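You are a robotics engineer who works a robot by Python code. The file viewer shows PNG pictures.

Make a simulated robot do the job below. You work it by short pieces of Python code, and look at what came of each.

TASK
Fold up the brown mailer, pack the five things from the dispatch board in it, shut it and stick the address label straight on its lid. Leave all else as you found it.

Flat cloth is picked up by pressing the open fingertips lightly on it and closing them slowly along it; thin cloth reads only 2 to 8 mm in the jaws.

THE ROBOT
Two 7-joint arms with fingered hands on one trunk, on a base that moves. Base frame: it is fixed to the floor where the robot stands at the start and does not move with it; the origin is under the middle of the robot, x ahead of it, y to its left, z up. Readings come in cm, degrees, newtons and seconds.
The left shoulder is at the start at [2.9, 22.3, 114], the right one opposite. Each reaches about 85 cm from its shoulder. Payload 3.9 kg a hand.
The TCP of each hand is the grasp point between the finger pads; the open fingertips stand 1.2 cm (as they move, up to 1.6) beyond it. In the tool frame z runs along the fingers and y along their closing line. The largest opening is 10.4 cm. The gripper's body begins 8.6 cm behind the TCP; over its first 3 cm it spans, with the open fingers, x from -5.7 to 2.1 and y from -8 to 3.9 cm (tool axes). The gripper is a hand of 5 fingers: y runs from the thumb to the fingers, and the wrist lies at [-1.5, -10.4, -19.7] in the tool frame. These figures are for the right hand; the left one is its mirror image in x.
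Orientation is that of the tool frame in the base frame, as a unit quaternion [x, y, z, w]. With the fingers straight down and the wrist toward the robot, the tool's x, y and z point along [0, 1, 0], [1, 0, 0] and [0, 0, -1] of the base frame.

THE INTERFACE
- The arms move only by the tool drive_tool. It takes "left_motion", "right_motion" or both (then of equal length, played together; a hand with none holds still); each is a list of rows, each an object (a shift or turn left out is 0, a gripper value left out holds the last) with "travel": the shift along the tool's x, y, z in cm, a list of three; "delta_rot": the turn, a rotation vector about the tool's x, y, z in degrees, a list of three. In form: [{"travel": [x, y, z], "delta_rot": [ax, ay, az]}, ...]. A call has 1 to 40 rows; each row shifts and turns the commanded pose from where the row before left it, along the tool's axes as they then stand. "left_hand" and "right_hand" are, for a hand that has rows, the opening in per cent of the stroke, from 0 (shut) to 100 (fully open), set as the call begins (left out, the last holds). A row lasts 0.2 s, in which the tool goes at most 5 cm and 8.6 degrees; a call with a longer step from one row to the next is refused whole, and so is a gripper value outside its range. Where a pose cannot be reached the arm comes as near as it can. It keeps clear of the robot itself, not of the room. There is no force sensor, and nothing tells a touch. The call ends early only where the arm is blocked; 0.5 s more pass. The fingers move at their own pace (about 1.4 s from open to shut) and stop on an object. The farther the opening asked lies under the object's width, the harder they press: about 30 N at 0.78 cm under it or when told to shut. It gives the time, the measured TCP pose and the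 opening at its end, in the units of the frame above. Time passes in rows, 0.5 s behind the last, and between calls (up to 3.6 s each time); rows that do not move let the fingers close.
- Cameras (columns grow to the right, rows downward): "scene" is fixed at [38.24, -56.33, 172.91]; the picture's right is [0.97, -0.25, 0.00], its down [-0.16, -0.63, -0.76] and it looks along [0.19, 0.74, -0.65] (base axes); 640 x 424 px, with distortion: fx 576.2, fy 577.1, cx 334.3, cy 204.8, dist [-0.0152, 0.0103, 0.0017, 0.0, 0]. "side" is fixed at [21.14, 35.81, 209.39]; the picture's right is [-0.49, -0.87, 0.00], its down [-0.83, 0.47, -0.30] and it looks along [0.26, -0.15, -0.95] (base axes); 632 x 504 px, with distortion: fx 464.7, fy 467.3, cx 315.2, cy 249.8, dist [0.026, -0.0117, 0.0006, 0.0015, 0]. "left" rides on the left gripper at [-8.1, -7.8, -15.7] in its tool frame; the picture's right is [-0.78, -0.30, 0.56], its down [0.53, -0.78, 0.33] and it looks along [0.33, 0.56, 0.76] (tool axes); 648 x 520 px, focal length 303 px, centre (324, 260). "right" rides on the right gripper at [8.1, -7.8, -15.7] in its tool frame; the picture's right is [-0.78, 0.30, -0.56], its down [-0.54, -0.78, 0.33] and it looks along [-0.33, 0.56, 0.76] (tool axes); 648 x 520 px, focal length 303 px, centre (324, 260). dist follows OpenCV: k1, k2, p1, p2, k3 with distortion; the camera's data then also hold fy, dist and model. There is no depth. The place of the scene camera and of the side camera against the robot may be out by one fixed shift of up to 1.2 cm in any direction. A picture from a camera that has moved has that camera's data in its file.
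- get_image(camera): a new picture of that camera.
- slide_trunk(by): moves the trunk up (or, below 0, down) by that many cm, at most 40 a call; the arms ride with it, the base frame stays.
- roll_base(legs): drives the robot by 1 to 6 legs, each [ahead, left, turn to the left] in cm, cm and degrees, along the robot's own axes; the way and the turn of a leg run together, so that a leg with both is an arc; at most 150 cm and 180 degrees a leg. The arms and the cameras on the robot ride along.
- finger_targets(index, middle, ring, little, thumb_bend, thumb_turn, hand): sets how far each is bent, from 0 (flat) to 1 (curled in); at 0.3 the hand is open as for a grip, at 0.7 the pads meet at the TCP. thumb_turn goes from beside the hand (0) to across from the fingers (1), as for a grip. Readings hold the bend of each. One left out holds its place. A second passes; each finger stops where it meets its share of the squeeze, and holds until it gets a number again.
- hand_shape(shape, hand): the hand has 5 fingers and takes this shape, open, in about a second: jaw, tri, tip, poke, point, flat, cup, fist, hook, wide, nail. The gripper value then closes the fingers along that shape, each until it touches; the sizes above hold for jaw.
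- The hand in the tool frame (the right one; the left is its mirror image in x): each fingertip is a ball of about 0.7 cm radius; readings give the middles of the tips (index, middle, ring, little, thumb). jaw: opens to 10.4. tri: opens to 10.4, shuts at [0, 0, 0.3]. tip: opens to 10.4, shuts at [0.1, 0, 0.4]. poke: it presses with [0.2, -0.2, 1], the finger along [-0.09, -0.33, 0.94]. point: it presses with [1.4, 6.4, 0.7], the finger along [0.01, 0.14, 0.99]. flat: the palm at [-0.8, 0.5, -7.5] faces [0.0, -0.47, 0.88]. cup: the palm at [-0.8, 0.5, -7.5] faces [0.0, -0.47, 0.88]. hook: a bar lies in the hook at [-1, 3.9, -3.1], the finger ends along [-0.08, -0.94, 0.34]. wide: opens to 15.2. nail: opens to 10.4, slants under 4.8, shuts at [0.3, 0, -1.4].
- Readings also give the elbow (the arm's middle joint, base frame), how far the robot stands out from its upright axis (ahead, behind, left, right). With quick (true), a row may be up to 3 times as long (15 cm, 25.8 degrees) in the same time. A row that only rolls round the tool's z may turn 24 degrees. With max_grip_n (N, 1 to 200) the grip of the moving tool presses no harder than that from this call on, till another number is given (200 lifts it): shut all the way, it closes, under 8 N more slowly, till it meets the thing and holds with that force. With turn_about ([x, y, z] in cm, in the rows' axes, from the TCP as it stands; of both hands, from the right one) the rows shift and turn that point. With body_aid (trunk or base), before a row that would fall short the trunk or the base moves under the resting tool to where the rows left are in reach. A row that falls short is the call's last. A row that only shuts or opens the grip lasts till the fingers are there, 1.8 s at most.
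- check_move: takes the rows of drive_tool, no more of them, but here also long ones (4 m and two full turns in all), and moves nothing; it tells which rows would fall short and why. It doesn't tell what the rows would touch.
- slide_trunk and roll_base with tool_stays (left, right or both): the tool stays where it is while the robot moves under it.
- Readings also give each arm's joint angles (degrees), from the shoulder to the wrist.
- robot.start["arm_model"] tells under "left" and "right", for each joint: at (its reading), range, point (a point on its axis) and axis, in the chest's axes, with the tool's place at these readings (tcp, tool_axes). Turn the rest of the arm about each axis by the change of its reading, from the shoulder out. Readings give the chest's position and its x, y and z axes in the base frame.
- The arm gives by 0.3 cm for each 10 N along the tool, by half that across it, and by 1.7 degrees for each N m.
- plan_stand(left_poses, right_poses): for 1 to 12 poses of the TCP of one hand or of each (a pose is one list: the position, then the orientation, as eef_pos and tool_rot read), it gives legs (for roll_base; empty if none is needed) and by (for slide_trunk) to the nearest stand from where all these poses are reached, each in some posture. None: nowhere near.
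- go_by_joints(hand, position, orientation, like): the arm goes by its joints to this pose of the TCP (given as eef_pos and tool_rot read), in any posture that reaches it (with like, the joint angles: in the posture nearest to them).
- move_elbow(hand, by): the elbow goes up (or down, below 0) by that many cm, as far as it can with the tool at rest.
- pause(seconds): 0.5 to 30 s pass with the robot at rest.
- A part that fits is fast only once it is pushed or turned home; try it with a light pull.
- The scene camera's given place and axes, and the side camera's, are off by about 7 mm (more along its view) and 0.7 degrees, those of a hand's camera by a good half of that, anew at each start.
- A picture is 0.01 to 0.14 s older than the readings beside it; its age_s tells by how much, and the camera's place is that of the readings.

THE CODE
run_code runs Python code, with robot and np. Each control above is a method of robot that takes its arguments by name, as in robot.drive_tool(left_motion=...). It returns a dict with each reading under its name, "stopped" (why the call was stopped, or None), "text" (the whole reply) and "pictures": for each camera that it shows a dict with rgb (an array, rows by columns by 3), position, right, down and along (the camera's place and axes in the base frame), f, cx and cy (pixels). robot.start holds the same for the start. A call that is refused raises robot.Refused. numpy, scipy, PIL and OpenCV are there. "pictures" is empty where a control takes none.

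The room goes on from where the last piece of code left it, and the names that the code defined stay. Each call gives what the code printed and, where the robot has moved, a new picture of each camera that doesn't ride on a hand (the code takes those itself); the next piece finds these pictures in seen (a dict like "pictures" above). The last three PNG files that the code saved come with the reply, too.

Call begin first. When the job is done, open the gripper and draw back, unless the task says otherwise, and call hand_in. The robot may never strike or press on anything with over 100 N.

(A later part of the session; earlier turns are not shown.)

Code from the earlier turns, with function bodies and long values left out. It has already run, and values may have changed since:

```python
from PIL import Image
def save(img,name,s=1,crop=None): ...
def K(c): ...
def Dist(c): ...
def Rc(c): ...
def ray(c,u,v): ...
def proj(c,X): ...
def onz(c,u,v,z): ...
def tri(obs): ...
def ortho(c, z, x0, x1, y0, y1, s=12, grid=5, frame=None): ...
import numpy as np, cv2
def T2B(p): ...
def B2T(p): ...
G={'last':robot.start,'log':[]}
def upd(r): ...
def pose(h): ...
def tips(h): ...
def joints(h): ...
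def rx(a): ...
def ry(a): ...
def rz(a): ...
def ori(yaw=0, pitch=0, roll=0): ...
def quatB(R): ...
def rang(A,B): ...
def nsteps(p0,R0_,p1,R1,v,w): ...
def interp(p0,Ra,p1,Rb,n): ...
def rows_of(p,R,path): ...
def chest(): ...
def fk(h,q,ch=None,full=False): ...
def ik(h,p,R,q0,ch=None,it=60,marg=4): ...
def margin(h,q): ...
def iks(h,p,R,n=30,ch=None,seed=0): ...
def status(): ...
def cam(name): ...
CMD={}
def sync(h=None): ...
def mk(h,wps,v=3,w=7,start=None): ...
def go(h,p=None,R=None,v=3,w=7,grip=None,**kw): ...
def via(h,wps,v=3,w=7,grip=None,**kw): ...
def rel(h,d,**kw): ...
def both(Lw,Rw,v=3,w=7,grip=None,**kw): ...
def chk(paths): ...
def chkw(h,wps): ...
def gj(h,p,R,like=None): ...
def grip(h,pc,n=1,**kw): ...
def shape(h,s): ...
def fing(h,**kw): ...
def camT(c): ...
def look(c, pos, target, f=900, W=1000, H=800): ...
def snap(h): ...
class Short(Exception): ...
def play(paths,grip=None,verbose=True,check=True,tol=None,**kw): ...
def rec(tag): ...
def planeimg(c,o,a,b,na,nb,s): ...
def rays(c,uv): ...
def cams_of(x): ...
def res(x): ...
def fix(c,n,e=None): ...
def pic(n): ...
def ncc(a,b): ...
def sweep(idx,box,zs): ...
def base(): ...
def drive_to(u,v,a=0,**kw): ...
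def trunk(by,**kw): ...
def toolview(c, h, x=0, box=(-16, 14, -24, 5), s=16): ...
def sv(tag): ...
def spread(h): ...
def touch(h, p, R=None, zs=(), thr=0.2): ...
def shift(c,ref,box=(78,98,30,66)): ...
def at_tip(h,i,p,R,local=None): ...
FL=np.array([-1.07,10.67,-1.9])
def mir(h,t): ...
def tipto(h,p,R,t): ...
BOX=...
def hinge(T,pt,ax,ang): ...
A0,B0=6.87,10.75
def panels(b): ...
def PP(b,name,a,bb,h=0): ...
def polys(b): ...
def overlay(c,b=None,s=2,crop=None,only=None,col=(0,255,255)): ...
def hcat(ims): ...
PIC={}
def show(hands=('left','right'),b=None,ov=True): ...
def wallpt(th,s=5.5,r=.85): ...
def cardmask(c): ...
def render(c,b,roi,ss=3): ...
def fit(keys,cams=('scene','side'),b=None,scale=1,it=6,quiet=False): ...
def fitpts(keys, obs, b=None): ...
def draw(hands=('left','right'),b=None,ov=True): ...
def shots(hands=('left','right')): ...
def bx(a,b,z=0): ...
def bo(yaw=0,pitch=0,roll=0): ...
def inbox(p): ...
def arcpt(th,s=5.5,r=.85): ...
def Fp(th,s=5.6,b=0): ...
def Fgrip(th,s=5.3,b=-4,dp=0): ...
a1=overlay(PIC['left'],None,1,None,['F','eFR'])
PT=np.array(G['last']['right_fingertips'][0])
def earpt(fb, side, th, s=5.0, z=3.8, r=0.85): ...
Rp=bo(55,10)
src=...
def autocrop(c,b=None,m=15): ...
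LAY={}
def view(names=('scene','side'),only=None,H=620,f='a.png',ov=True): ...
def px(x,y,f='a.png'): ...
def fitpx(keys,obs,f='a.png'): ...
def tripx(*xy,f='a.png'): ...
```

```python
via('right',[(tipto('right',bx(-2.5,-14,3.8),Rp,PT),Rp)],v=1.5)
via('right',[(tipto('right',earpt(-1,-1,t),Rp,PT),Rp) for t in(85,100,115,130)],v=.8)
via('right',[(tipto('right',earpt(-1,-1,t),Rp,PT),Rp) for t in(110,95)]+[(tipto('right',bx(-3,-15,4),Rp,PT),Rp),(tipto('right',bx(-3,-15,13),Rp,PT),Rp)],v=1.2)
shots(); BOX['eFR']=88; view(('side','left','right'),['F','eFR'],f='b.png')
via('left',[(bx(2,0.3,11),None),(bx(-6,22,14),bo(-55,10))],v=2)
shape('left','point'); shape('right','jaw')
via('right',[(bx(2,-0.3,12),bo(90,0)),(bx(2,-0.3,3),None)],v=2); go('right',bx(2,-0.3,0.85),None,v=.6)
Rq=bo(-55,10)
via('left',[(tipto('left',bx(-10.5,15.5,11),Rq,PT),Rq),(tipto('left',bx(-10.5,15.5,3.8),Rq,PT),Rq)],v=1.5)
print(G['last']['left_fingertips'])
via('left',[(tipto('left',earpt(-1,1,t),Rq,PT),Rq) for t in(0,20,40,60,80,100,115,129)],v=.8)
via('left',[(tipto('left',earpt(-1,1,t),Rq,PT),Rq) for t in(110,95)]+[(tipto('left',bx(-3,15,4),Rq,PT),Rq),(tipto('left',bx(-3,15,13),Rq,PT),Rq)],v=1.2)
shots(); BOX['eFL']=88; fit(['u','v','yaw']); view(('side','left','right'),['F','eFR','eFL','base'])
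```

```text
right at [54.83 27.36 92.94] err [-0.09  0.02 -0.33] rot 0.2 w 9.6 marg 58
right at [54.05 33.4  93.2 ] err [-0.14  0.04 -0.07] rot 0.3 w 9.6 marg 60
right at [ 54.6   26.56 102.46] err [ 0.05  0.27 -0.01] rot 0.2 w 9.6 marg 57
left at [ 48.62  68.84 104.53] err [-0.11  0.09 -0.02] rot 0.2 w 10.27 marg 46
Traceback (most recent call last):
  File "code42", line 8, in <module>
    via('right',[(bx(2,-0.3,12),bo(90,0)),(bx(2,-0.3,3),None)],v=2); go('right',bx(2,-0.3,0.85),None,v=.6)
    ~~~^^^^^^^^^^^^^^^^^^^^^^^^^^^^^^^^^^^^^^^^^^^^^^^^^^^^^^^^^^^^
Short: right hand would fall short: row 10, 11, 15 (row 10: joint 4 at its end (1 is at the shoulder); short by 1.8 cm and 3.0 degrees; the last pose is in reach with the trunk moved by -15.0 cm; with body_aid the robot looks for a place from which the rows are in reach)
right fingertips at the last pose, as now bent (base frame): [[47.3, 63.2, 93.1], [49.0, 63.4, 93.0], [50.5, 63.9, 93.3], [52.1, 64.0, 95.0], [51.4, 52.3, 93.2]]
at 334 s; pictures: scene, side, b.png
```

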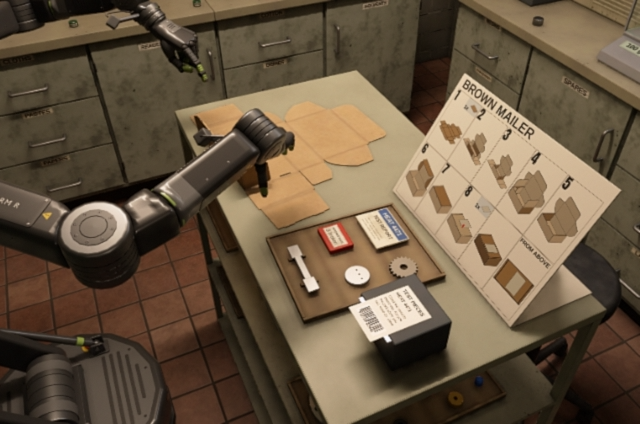

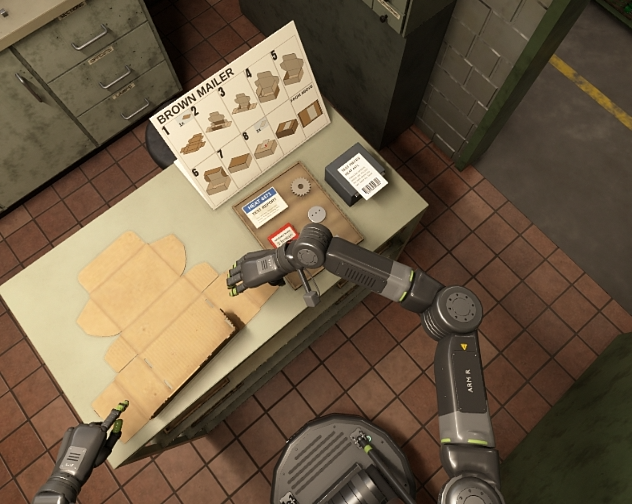

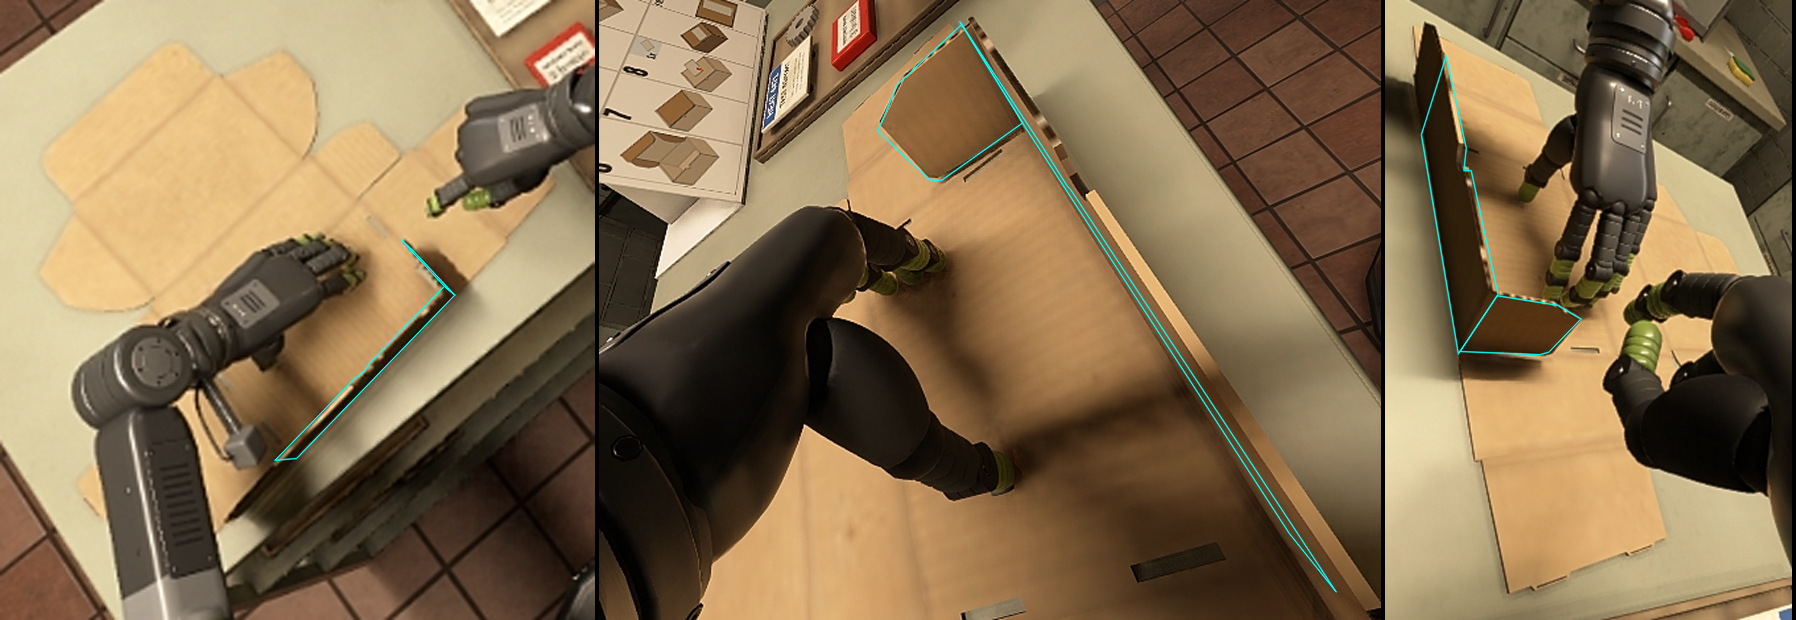

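```python
BOX['F']=86
rel('right',(-3,0,3))
drive_to(7,46,0)
via('right',[(bx(2,-0.3,12),bo(85,0)),(bx(2,-0.3,3),None)],v=2); go('right',bx(2,-0.3,0.85),None,v=.6)
Rq=bo(-55,10)
via('left',[(tipto('left',bx(-10.5,15.5,11),Rq,PT),Rq),(tipto('left',bx(-10.5,15.5,3.8),Rq,PT),Rq)],v=1.5)
print(G['last']['left_fingertips'])
via('left',[(tipto('left',earpt(-1,1,t),Rq,PT),Rq) for t in(0,20,40,60,80,100,115,129)],v=.8)
via('left',[(tipto('left',earpt(-1,1,t),Rq,PT),Rq) for t in(110,95)]+[(tipto('left',bx(-3,15,4),Rq,PT),Rq),(tipto('left',bx(-3,15,13),Rq,PT),Rq)],v=1.2)
shots(); BOX['eFL']=88; fit(['u','v','yaw']); view(('side','left','right'),['F','eFR','eFL','base'])
```

```text
right at [ 51.59  26.39 105.27] err [ 0.05  0.1  -0.2 ] rot 0.1 w 9.82 marg 55
base [ 7.01 45.8  -0.4 ]
right at [59.41 47.55 93.34] err [ 0.02 -0.04 -0.21] rot 0.3 w 9.83 marg 40
right at [59.52 47.61 91.77] err [0.13 0.02 0.37] rot 0.6 w 9.77 marg 40
left at [42.33 67.34 93.37] err [0.37 0.07 0.1 ] rot 0.2 w 0.01 marg 12
[[-1.39, 6.14, -0.06], [0.81, -0.7, -5.89], [2.57, -0.91, -6.3], [3.71, -0.91, -6.69], [-1.78, 3.14, -2.64]]
left at [51.1  60.98 93.39] err [0.24 0.15 0.12] rot 0.4 w 9.6 marg 26
left at [ 49.62  67.76 102.56] err [0.16 0.07 0.09] rot 0.4 w 9.6 marg 23
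fit {'u': 57.43, 'v': 47.77, 'yaw': 6.44} 16860
at 360 s; pictures: scene, side, a.png
```

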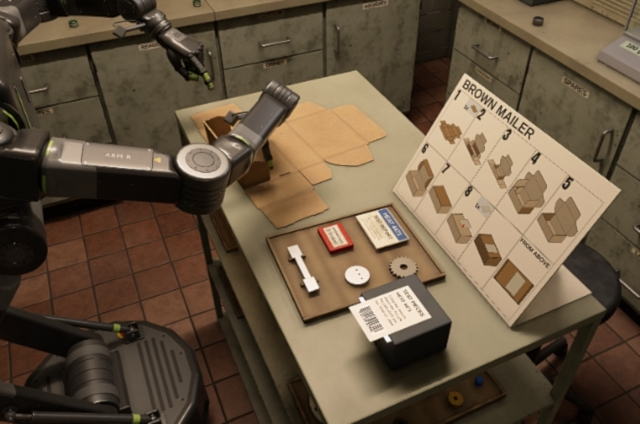

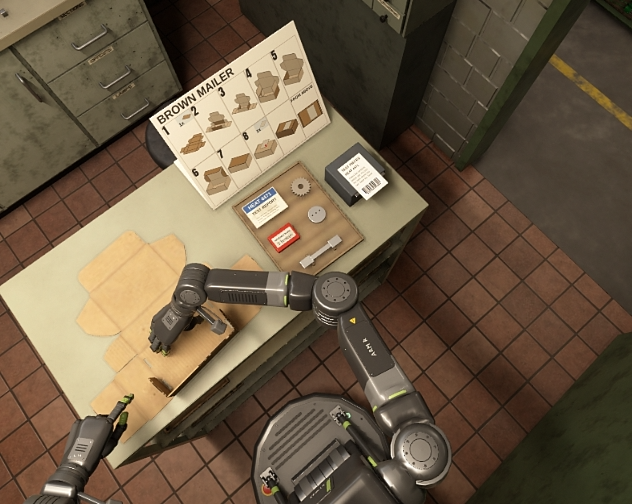

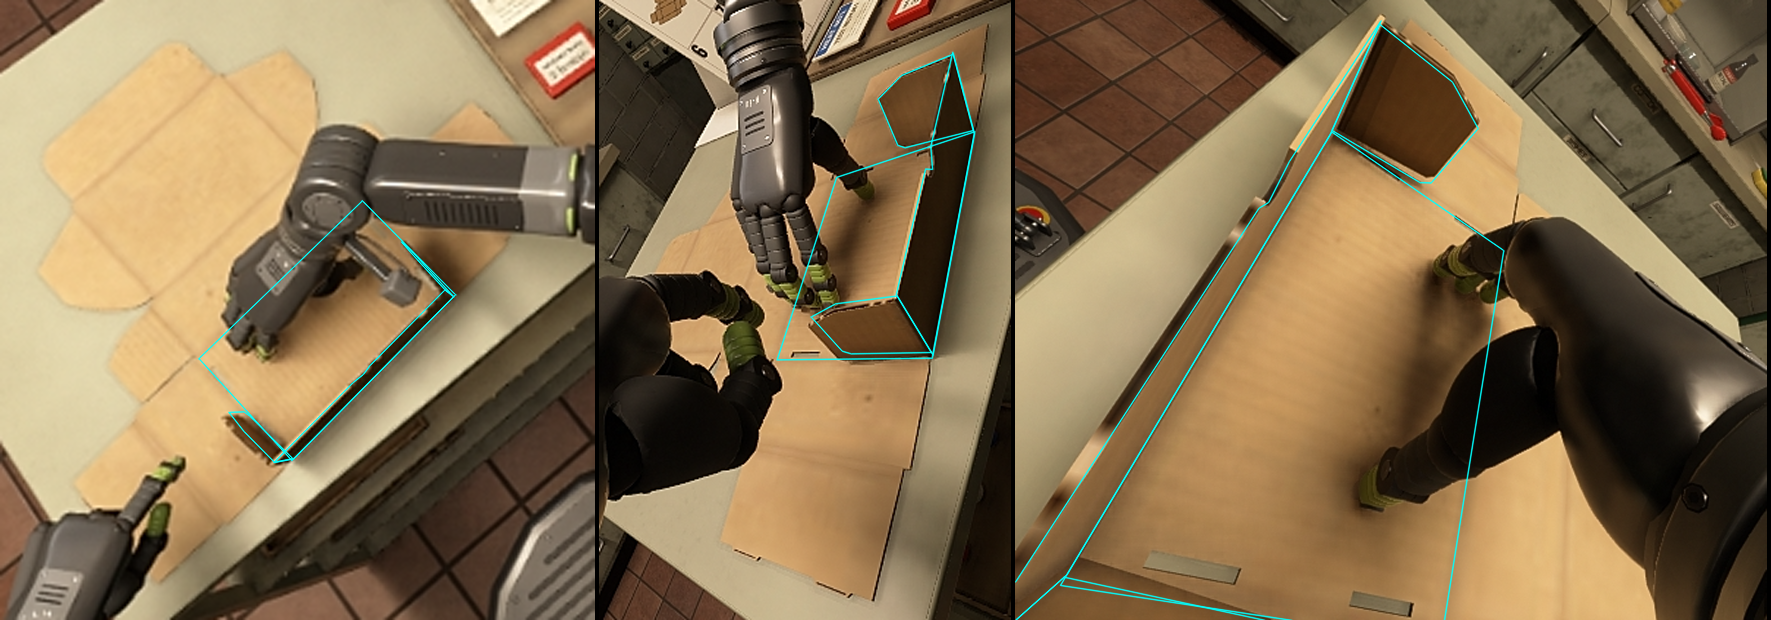

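```python
BOX.update(eFL=85,F=85)
go('left',(50,84,112),ori(-40,10))
via('right',[(bx(2,-0.3,11),None)],v=2)
def pinchF(h='right',b=-3.5):
    go(h,*Fgrip(BOX['F'],11.5,b),grip=28); upd(robot.pause(seconds=.5))
    go(h,*Fgrip(BOX['F'],5.2,b),v=1)
    grip(h,0,8,max_grip_n=12); print(G['last'][h+'_fingertips'])
def carry(h,targets,lift=0.4,v=1.5,w=4):
    # targets: list of (u,v,yaw) for the box
    p,R=CMD[h]; loc=inbox(p); Rl=rz(-BOX['yaw'])@R; cur=np.array([BOX['u'],BOX['v'],BOX['yaw']]); wps=[(p+[0,0,lift],R)]
    for t in targets:
        t=np.array(t,float); n=int(max(1,abs(t[2]-cur[2])/6))
        for i in range(n):
            q=cur+(t-cur)*(i+1)/n; wps.append((np.array([q[0],q[1],90.55+lift])+rz(q[2])@loc,rz(q[2])@Rl))
        cur=t
    wps.append((wps[-1][0]-[0,0,lift],None))
    via(h,wps,v=v,w=w); BOX.update(u=cur[0],v=cur[1],yaw=cur[2])
pinchF()
carry('right',[(58,50,10),(61,54,90)])
shots(); fit(['u','v','yaw']); view(('scene','side','left'))
```

```text
left at [ 50.17  84.1  112.07] err [0.17 0.1  0.07] rot 0.4 w 9.6 marg 40
right at [ 59.62  47.75 101.73] err [0.17 0.05 0.18] rot 0.3 w 9.83 marg 40
right at [ 50.22  43.41 101.86] err [ 0.22 -0.   -0.15] rot 0.2 w 3.11 marg 22
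right at [50.76 43.45 95.72] err [ 0.21 -0.02 -0.01] rot 0.2 w 3.11 marg 25
right at [50.74 43.46 95.72] err [ 0.19 -0.02 -0.01] rot 0.1 w 0.03 marg 25
[[0.61, 0.54, 0.35], [-1.09, 0.3, 0.38], [-2.77, 0.14, 0.0], [-4.17, 0.2, -1.21], [0.09, -0.88, 0.2]]
right at [64.53 46.66 95.68] err [ 0.03 -0.02 -0.05] rot 0.3 w 0.06 marg 36
fit {'u': 62.84, 'v': 54.72, 'yaw': 74.25} 16455
at 379 s; pictures: scene, side
```

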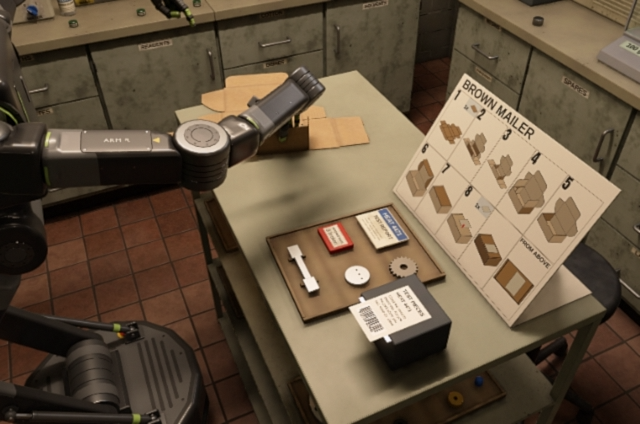

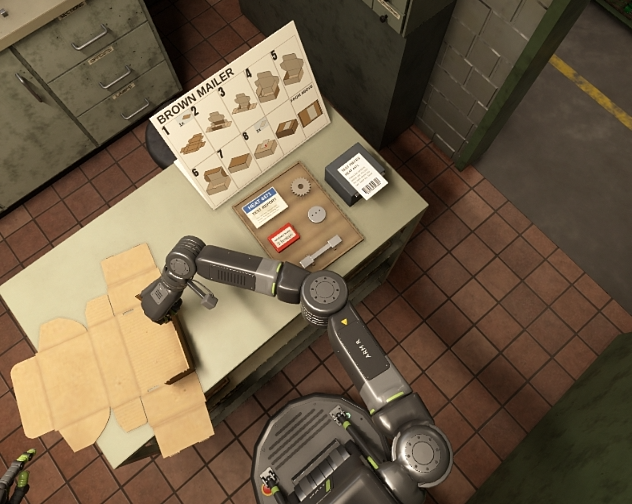

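```python
print(Image.open('a.png').size)
carry('right',[(62,54,90)])
shots(); fit(['u','v','yaw']); view(('scene','side','left'),H=520)
```

```text
(2256, 620)
right at [65.68 46.76 95.67] err [-0.1   0.05 -0.06] rot 1.1 w 0.03 marg 0
fit {'u': 61.66, 'v': 53.81, 'yaw': 91.88} 16315
at 381 s; pictures: scene, side, a.png
```

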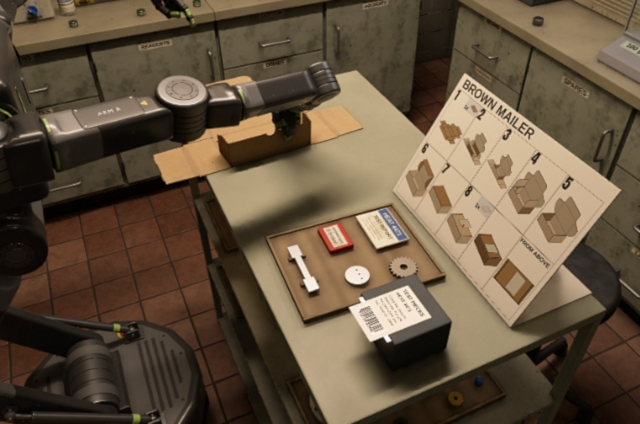

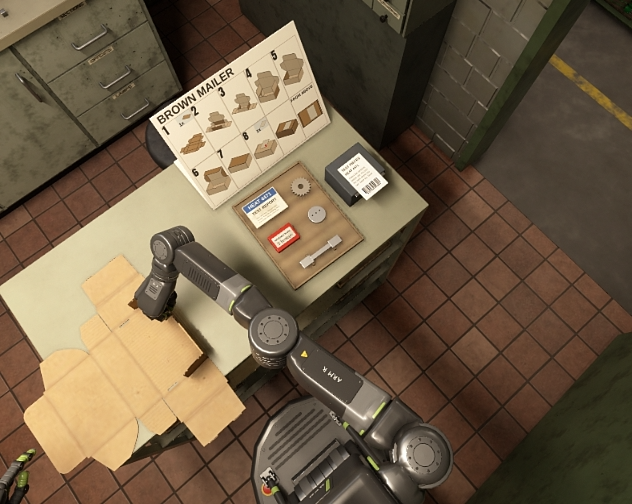

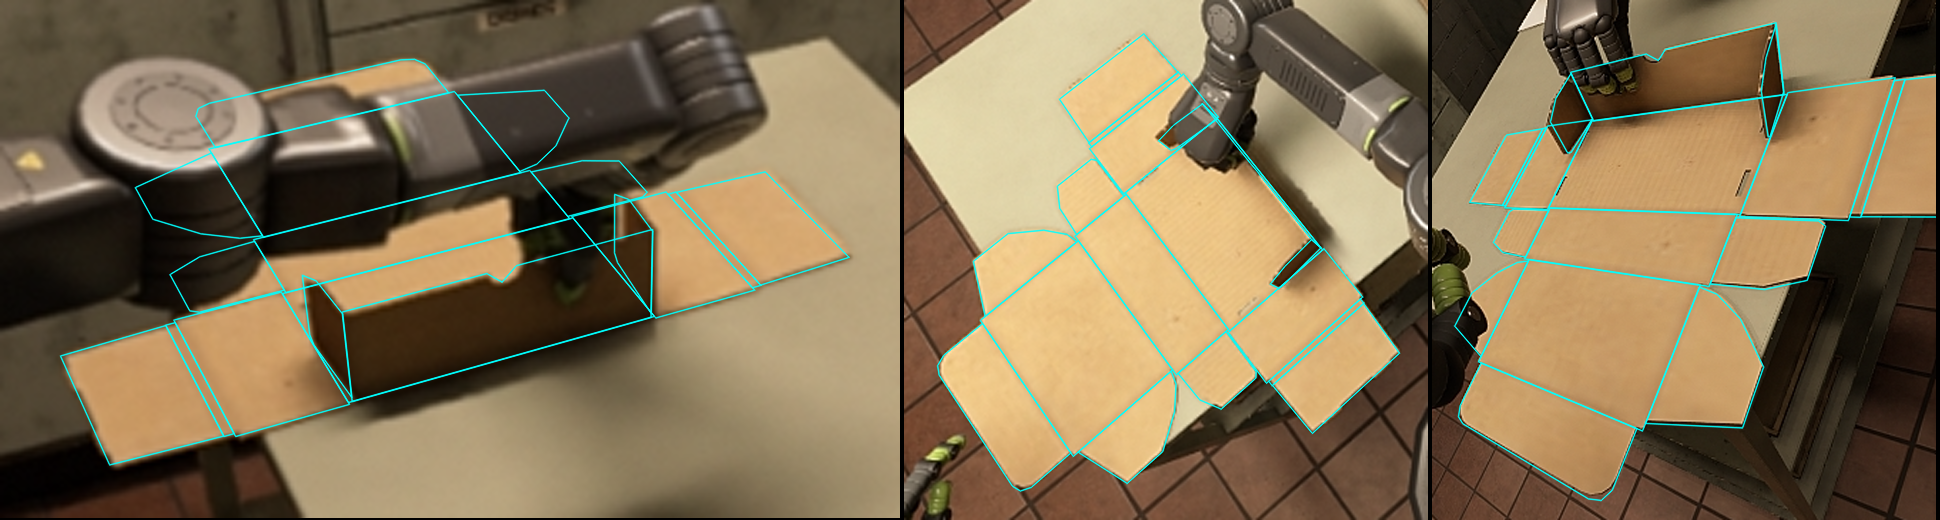

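```python
src=open('lib8.py').read().replace("save(hcat(ims),f)","im=hcat(ims); k=min(1,1900/im.shape[1]); LAY[f]=[(n,x0*k,x1*k,cr,s*k) for n,x0,x1,cr,s in LAY[f]]; save(cv2.resize(im,None,fx=k,fy=k,interpolation=cv2.INTER_AREA),f)")
src+=r'''
def best_post(h,p,R,ch,seeds=None):
    best=None
    for q0 in seeds or [joints(h),[90,35,-70,90,75,-80,30],[60,30,-60,70,60,-50,0]]:
        q,e=ik(h,np.array(p,float),R,q0,ch,marg=6)
        sc=(e<0.1)*100+min(margin(h,q).min(),30)-e
        if best is None or sc>best[0]: best=(sc,q,e)
    return best[1:]
def stands(Lp,Rp_,us,vs,zs,yaws=(0,)):
    c0,R0c=chest(); b=base(); out=[]
    for u in us:
      for v in vs:
        for z in zs:
          for a in yaws:
            ch=(np.array([u,v,z])+rz(a)@np.array([-2.2,0,0]),rz(a-b[2])@R0c); m=[];er=0
            for h,ps in(('left',Lp),('right',Rp_)):
                for p,R in ps:
                    q,e=best_post(h,p,R,ch); m.append(margin(h,q).min()); er=max(er,e)
            out.append((round(er,1),round(min(m)),u,v,z,a))
    out.sort(key=lambda t:(t[0]>0.1,t[0] if t[0]>0.1 else -t[1])); return out
'''
open('lib8.py','w').write(src); exec(src)
grip('right',28,5); rel('right',(0,0,8),v=1.5); go('right',(60,40,108),ori(80,0))
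shots(); fit(['u','v','yaw'])
def Bp(th,s,R,b=0): o,z=arcpt(th,s); return (tipto('left',bx(A0+o,b,z),R,FL),R)
J3=np.array([-1.1,5.9,.4])
Rpin=bo(0,5); pin=(tipto('right',bx(.5,0,1),Rpin,J3),Rpin)
for yw in(180,200,210):
    Rl=bo(yw,15); print(yw,stands([Bp(-5,19.5,Rl),Bp(45,12,Rl),Bp(122,6,Rl)],[pin],[7,11],[50,56,62],[112,120])[:4])
```

```text
right at [65.65 46.73 95.67] err [-0.13  0.02 -0.06] rot 1.0 w 3.0 marg 0
right at [ 65.44  46.79 103.86] err [-0.33  0.08  0.13] rot 1.1 w 3.0 marg 20
right at [ 59.82  40.06 108.18] err [-0.18  0.06  0.18] rot 1.1 w 3.0 marg 46
fit {'u': 61.53, 'v': 53.88, 'yaw': 91.88} 16537
180 [(0.0, 41, 11, 62, 120, 0), (0.0, 34, 11, 62, 112, 0), (0.0, 33, 11, 56, 120, 0), (0.0, 32, 7, 62, 112, 0)]
200 [(0.0, 43, 7, 62, 120, 0), (0.0, 39, 11, 50, 120, 0), (0.0, 39, 11, 56, 120, 0), (0.0, 39, 11, 62, 120, 0)]
210 [(0.0, 41, 7, 50, 120, 0), (0.0, 38, 7, 56, 120, 0), (0.0, 38, 7, 62, 120, 0), (0.0, 35, 7, 56, 112, 0)]
at 387 s; pictures: scene, side
```

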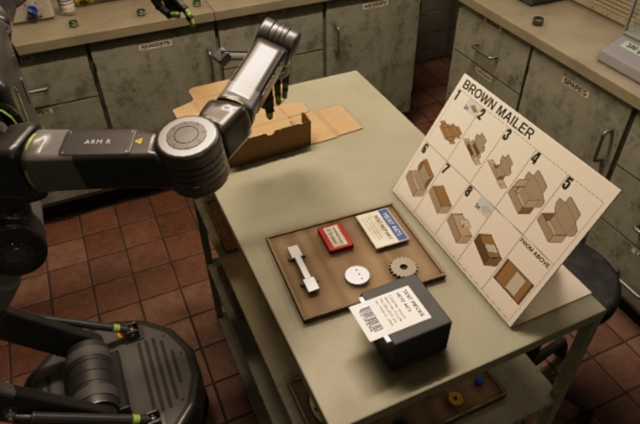

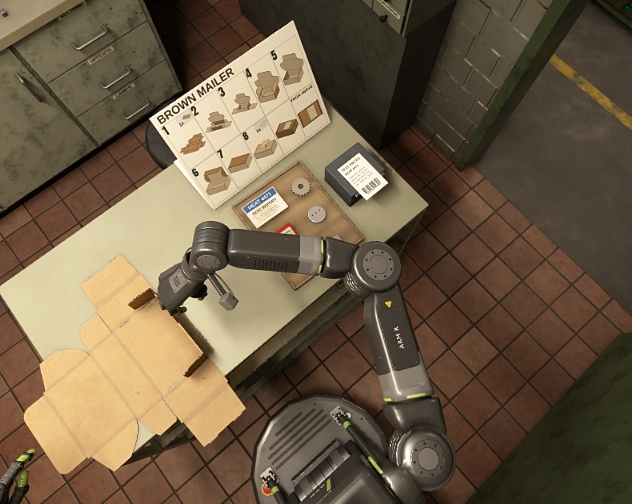

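```python
drive_to(10,60,0)
shape('right','flat'); fing('right',index=.3,middle=.3,ring=.3,little=.3); shape('left','flat'); upd(robot.pause(seconds=1))
print(G['last']['right_fingertips'])
via('right',[(pin[0]+[0,0,10],Rpin),(pin[0]+[0,0,1.2],Rpin)],v=2)
touch('right',pin[0][:2],zs=pin[0][2]+np.array([.5,.2,0,-.2,-.4,-.6,-.8]),thr=.55)
Rl=bo(188,18)
via('left',[(tipto('left',bx(39,0,8),Rl,FL),Rl),(tipto('left',bx(39,0,-4.5),Rl,FL),Rl),(tipto('left',bx(26.3,0,-4.5),Rl,FL),Rl)],v=2)
shots(); fit(['u','v','yaw']); view(('scene','side','right'))
```

```text
base [ 9.97 60.   -0.3 ]
[[0.63, 5.87, 0.24], [-1.09, 6.47, 0.5], [-2.75, 6.01, 0.18], [-4.67, 5.42, -1.71], [4.07, 5.6, -4.68]]
right at [60.73 48.42 92.76] err [ 0.13 -0.01  0.13] rot 0.2 w 4.65 marg 50
91.93 [60.67 48.34 91.94] [92.05 92.09 92.29 94.23 97.13]
91.63 [60.72 48.37 91.65] [91.76 91.8  92.   93.94 96.84]
91.43 [60.69 48.42 91.33] [91.45 91.48 91.68 93.61 96.53]
91.23 [60.68 48.36 91.3 ] [91.42 91.58 91.67 93.61 96.49]
91.03 [60.69 48.4  91.27] [91.52 91.4  91.68 93.62 96.51]
90.83 [60.7  48.41 91.23] [91.42 91.5  91.67 93.61 96.48]
90.63 [60.58 48.49 91.18] [91.39 91.42 91.65 93.59 96.44]
left at [58.08 89.03 81.14] err [ 0.1  -0.37  0.19] rot 0.2 w 9.64 marg 34
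fit {'u': 61.53, 'v': 53.88, 'yaw': 91.88} 14469
at 405 s; pictures: scene, side, a.png
```

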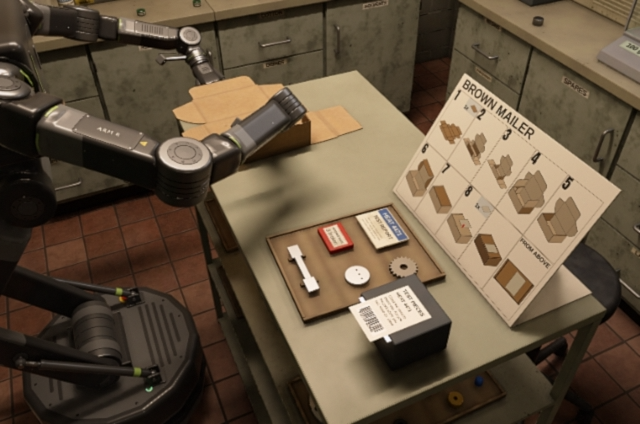

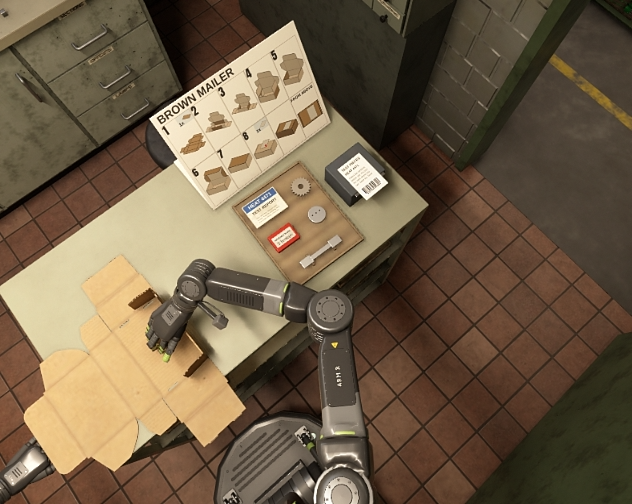

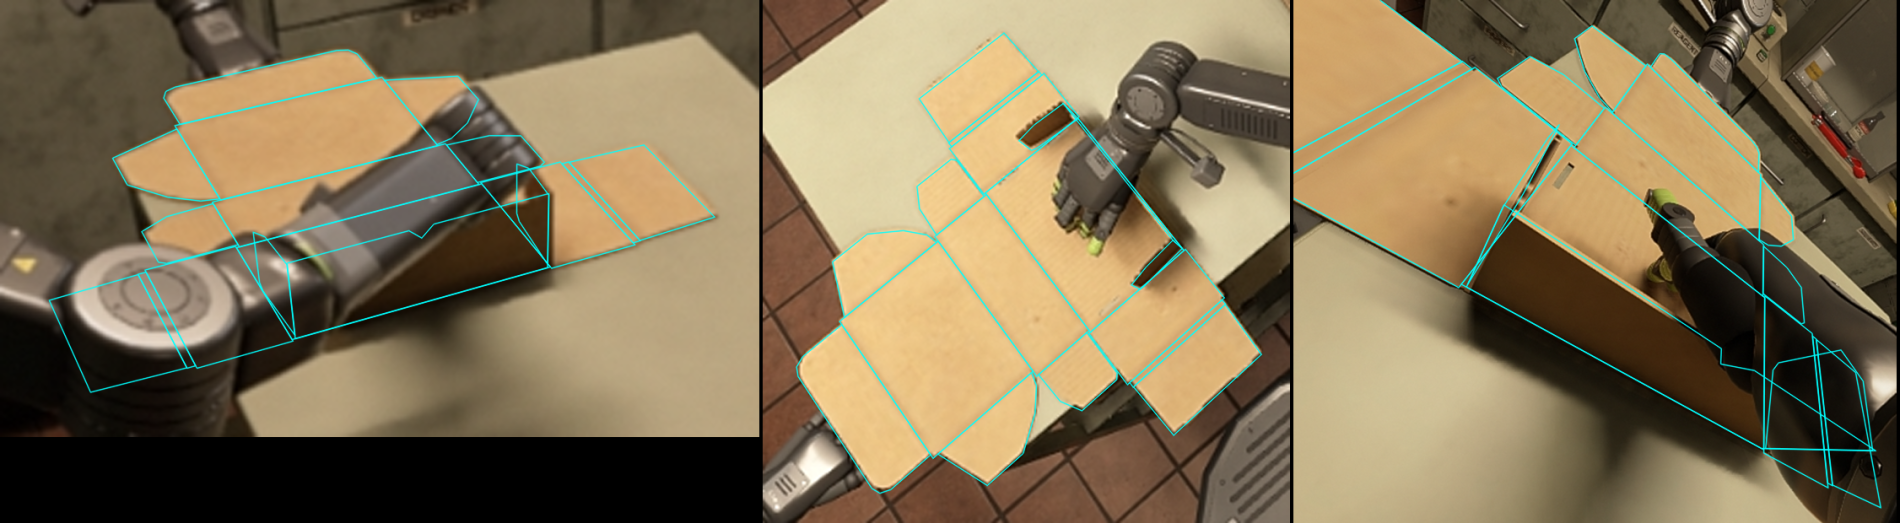

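```python
via('left',[Bp(t,s,Rl) for t,s in[(0,19.3),(12,19),(24,16.5),(36,13),(46,9.5),(55,6.5),(65,5.8),(80,5.8)]],v=1.2)
print(inbox(tips('left')))
shots(); BOX['B']=76; view(('scene','side','right'))
```

```text
left at [58.72 71.62 91.43] err [ 0.16 -0.2   0.42] rot 1.3 w 9.64 marg 48
[[ 9.46  2.23  6.32]
 [ 8.49 -0.24  7.14]
 [10.02 -2.25  6.36]
 [12.81 -4.07  6.69]
 [13.58  5.66  7.22]]
at 411 s; pictures: scene, side, a.png
```

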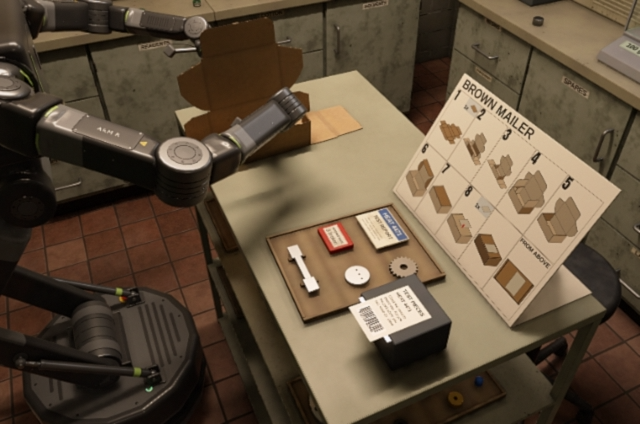

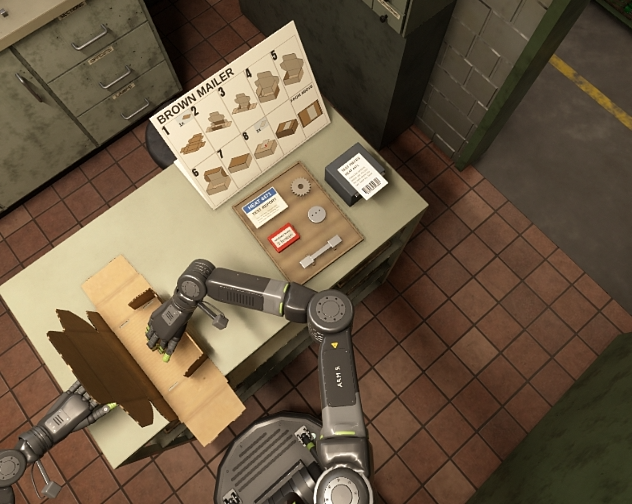

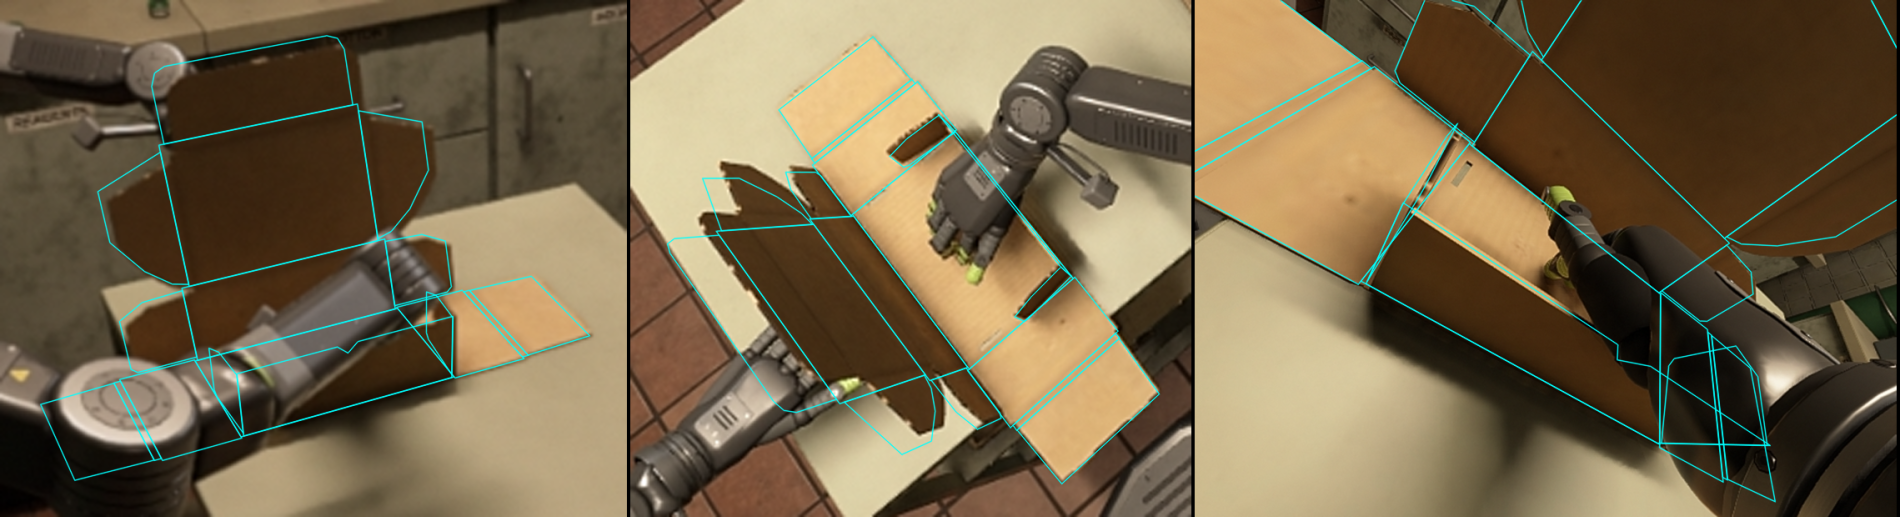

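```python
via('left',[Bp(t,s,Rl) for t,s in[(82,5.0),(95,4.8),(108,4.8),(118,4.8)]],v=.6)
print(inbox(tips('left')))
shots(); BOX['B']=115; view(('scene','side','left'))
```

```text
left at [59.02 67.86 91.17] err [ 0.36 -0.61  1.09] rot 2.8 w 9.64 marg 51
[[ 5.82  2.12  6.25]
 [ 4.96 -0.22  6.63]
 [ 6.38 -2.36  6.33]
 [ 9.18 -4.17  6.63]
 [ 9.96  5.56  7.  ]]
at 413 s; pictures: scene, side, a.png
```

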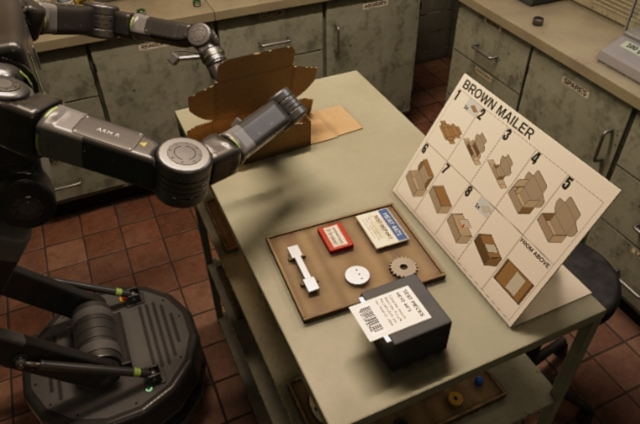

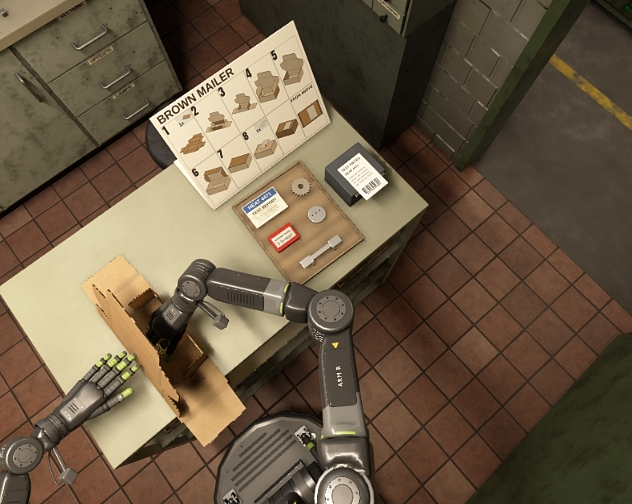

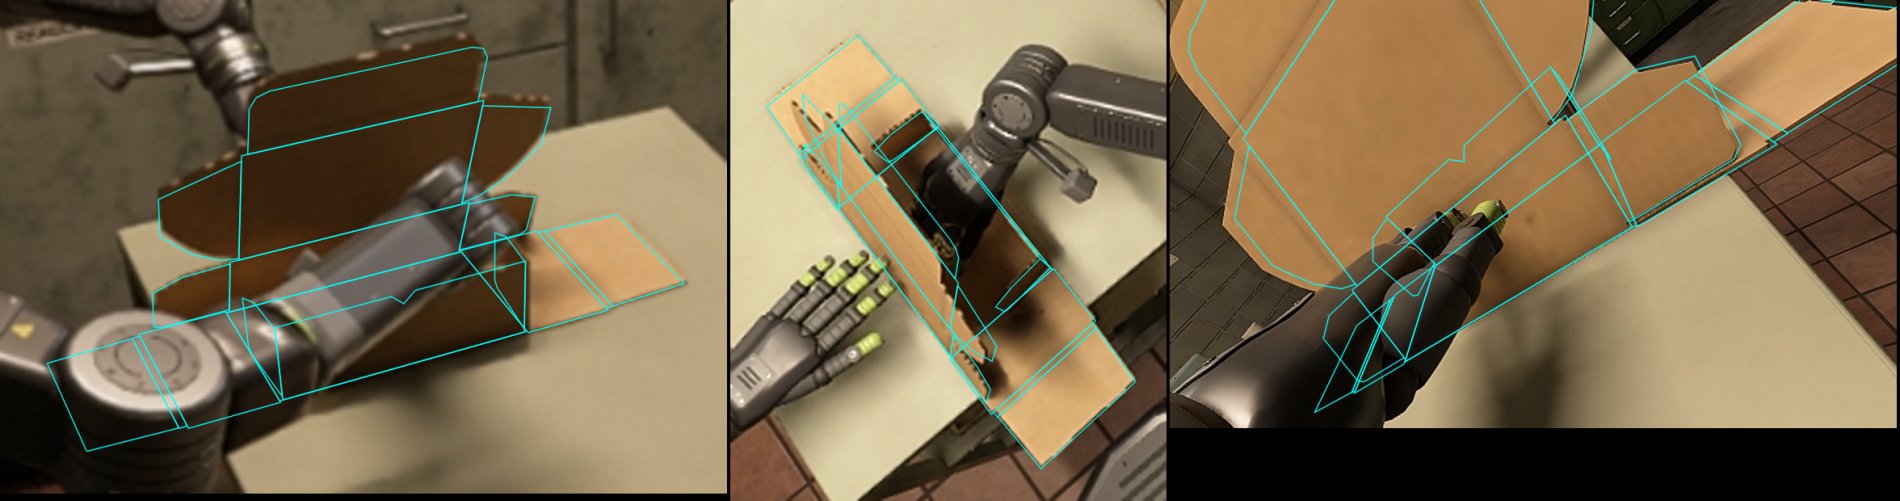

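```python
via('left',[Bp(t,s,Rl) for t,s in[(120,5.8),(124,6.0)]],v=.5)
print(inbox(tips('left')))
shots(); BOX['B']=119; view(('scene','side'),f='b.png',only=['B','lid','tuck','eBL','dL'],H=450)
via('left',[Bp(t,s,Rl) for t,s in[(110,6.3),(95,6.3),(80,6.3)]]+[(tipto('left',bx(14,0,6),Rl,FL),Rl)],v=.8)
upd(robot.pause(seconds=2))
shots(); BOX['B']=88; view(('scene','side','left'),only=['B','lid','tuck','eBL','dL','base'])
```

```text
left at [59.02 66.67 91.88] err [ 0.32 -0.66  0.98] rot 2.3 w 9.64 marg 53
[[ 4.59  2.18  6.89]
 [ 3.93 -0.22  6.36]
 [ 5.13 -2.31  6.96]
 [ 7.91 -4.13  7.28]
 [ 8.73  5.6   7.69]]
left at [58.58 76.72 91.47] err [ 0.2  -0.38  0.02] rot 0.2 w 9.64 marg 45
at 420 s; pictures: scene, side, b.png, a.png
```

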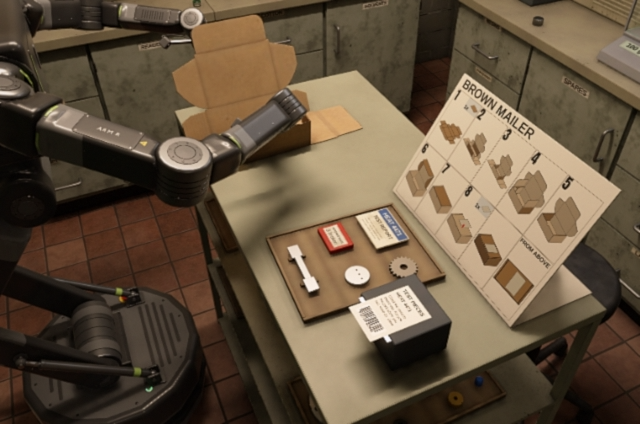

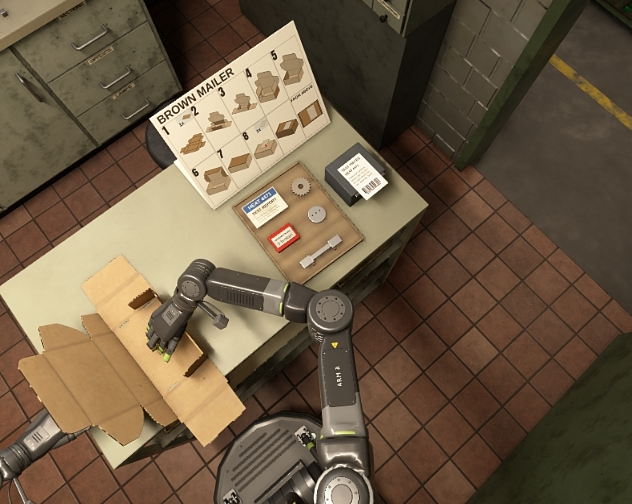

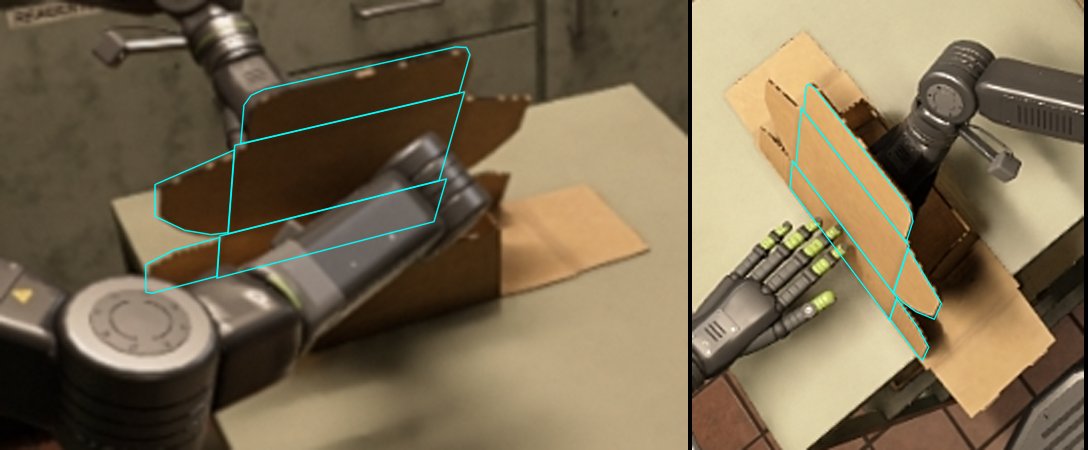

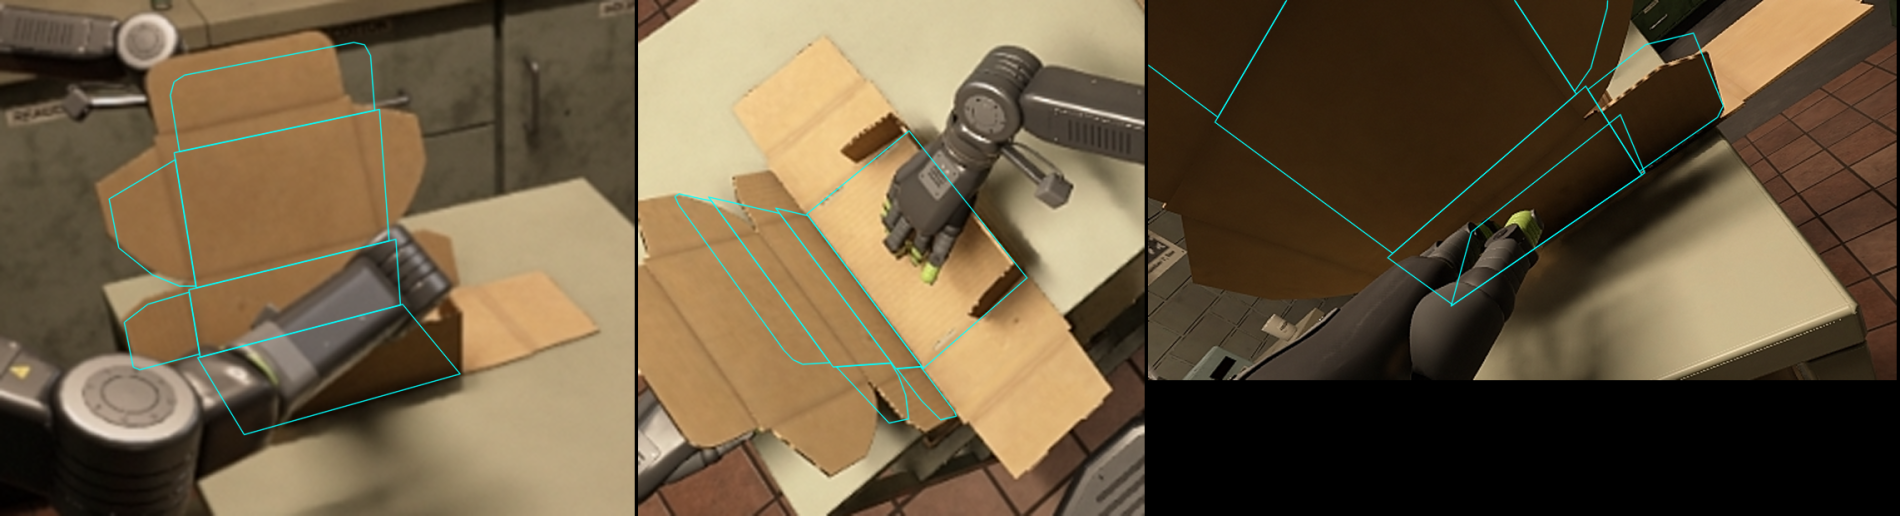

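```python
fitpx(['B','lid'],[('lid',A0+7.4+13.55,9.78,155,135),('eBL',A0+5.7,16.95,121,322),('eBL',A0+5.7,16.95,908,430),('eBL',A0+5.7,16.95,1707,52)])
Rpin=bo(0,7); p0=tipto('right',bx(-.6,0,1),Rpin,J3)
via('right',[(CMD['right'][0]+[0,0,1.6],None),(p0+[0,0,.8],Rpin),(p0-[0,0,.8],Rpin)],v=.7)
Rl=bo(188,12)
via('left',[Bp(t,s,Rl) for t,s in[(60,5.8),(75,5.8),(90,5.8),(105,5.8),(120,5.8),(133,5.8)]],v=.7)
print(inbox(tips('left')))
shots(); BOX['B']=128; BOX['lid']=0; view(('scene','side'),only=['B','lid','tuck','eBL','dL'],H=500)
```

```text
fit {'B': 62.75, 'lid': 9.86} 6.2
right at [60.7  47.14 90.89] err [ 0.05 -0.2   0.46] rot 0.6 w 4.55 marg 49
left at [58.77 66.9  91.41] err [ 0.13 -0.22  0.12] rot 0.6 w 9.64 marg 55
[[ 4.18  2.26  5.31]
 [ 3.4  -0.13  4.88]
 [ 4.72 -2.23  5.31]
 [ 7.45 -4.07  5.93]
 [ 8.18  5.64  6.74]]
at 427 s; pictures: scene, side, a.png
```

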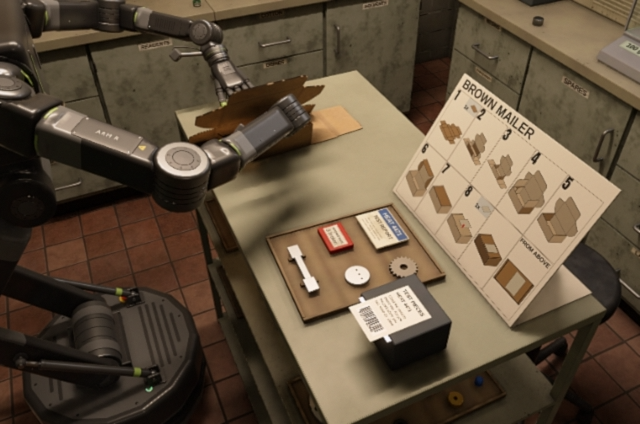

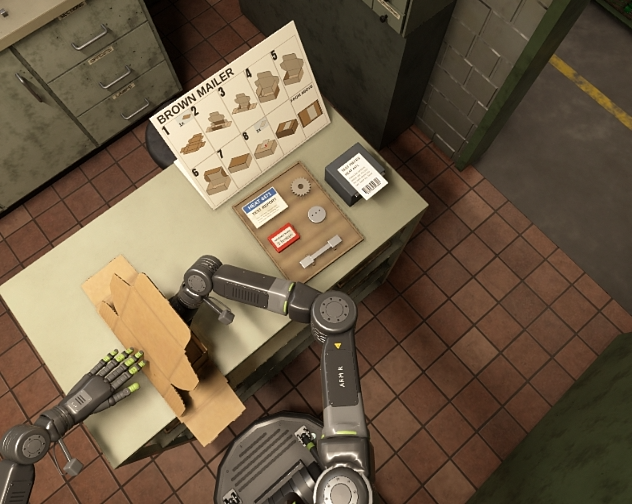

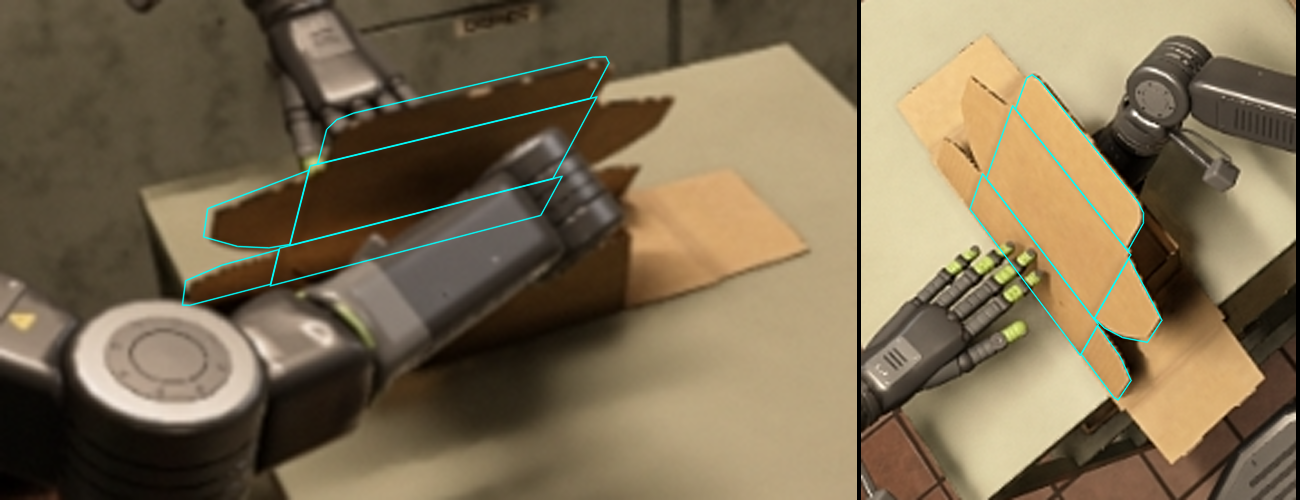

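```python
via('left',[Bp(t,s,Rl) for t,s in[(120,5.8),(105,5.8),(90,5.8),(75,5.8)]]+[(tipto('left',bx(15,0,5),Rl,FL),Rl)],v=.8)
upd(robot.pause(seconds=2))
shots(); BOX['B']=85; view(('scene','side','left'),only=['B','lid','tuck','eBL','dL','base'])
```

```text
left at [58.33 78.51 91.53] err [ 0.06 -0.07  0.06] rot 0.2 w 9.64 marg 50
at 432 s; pictures: scene, side, a.png
```

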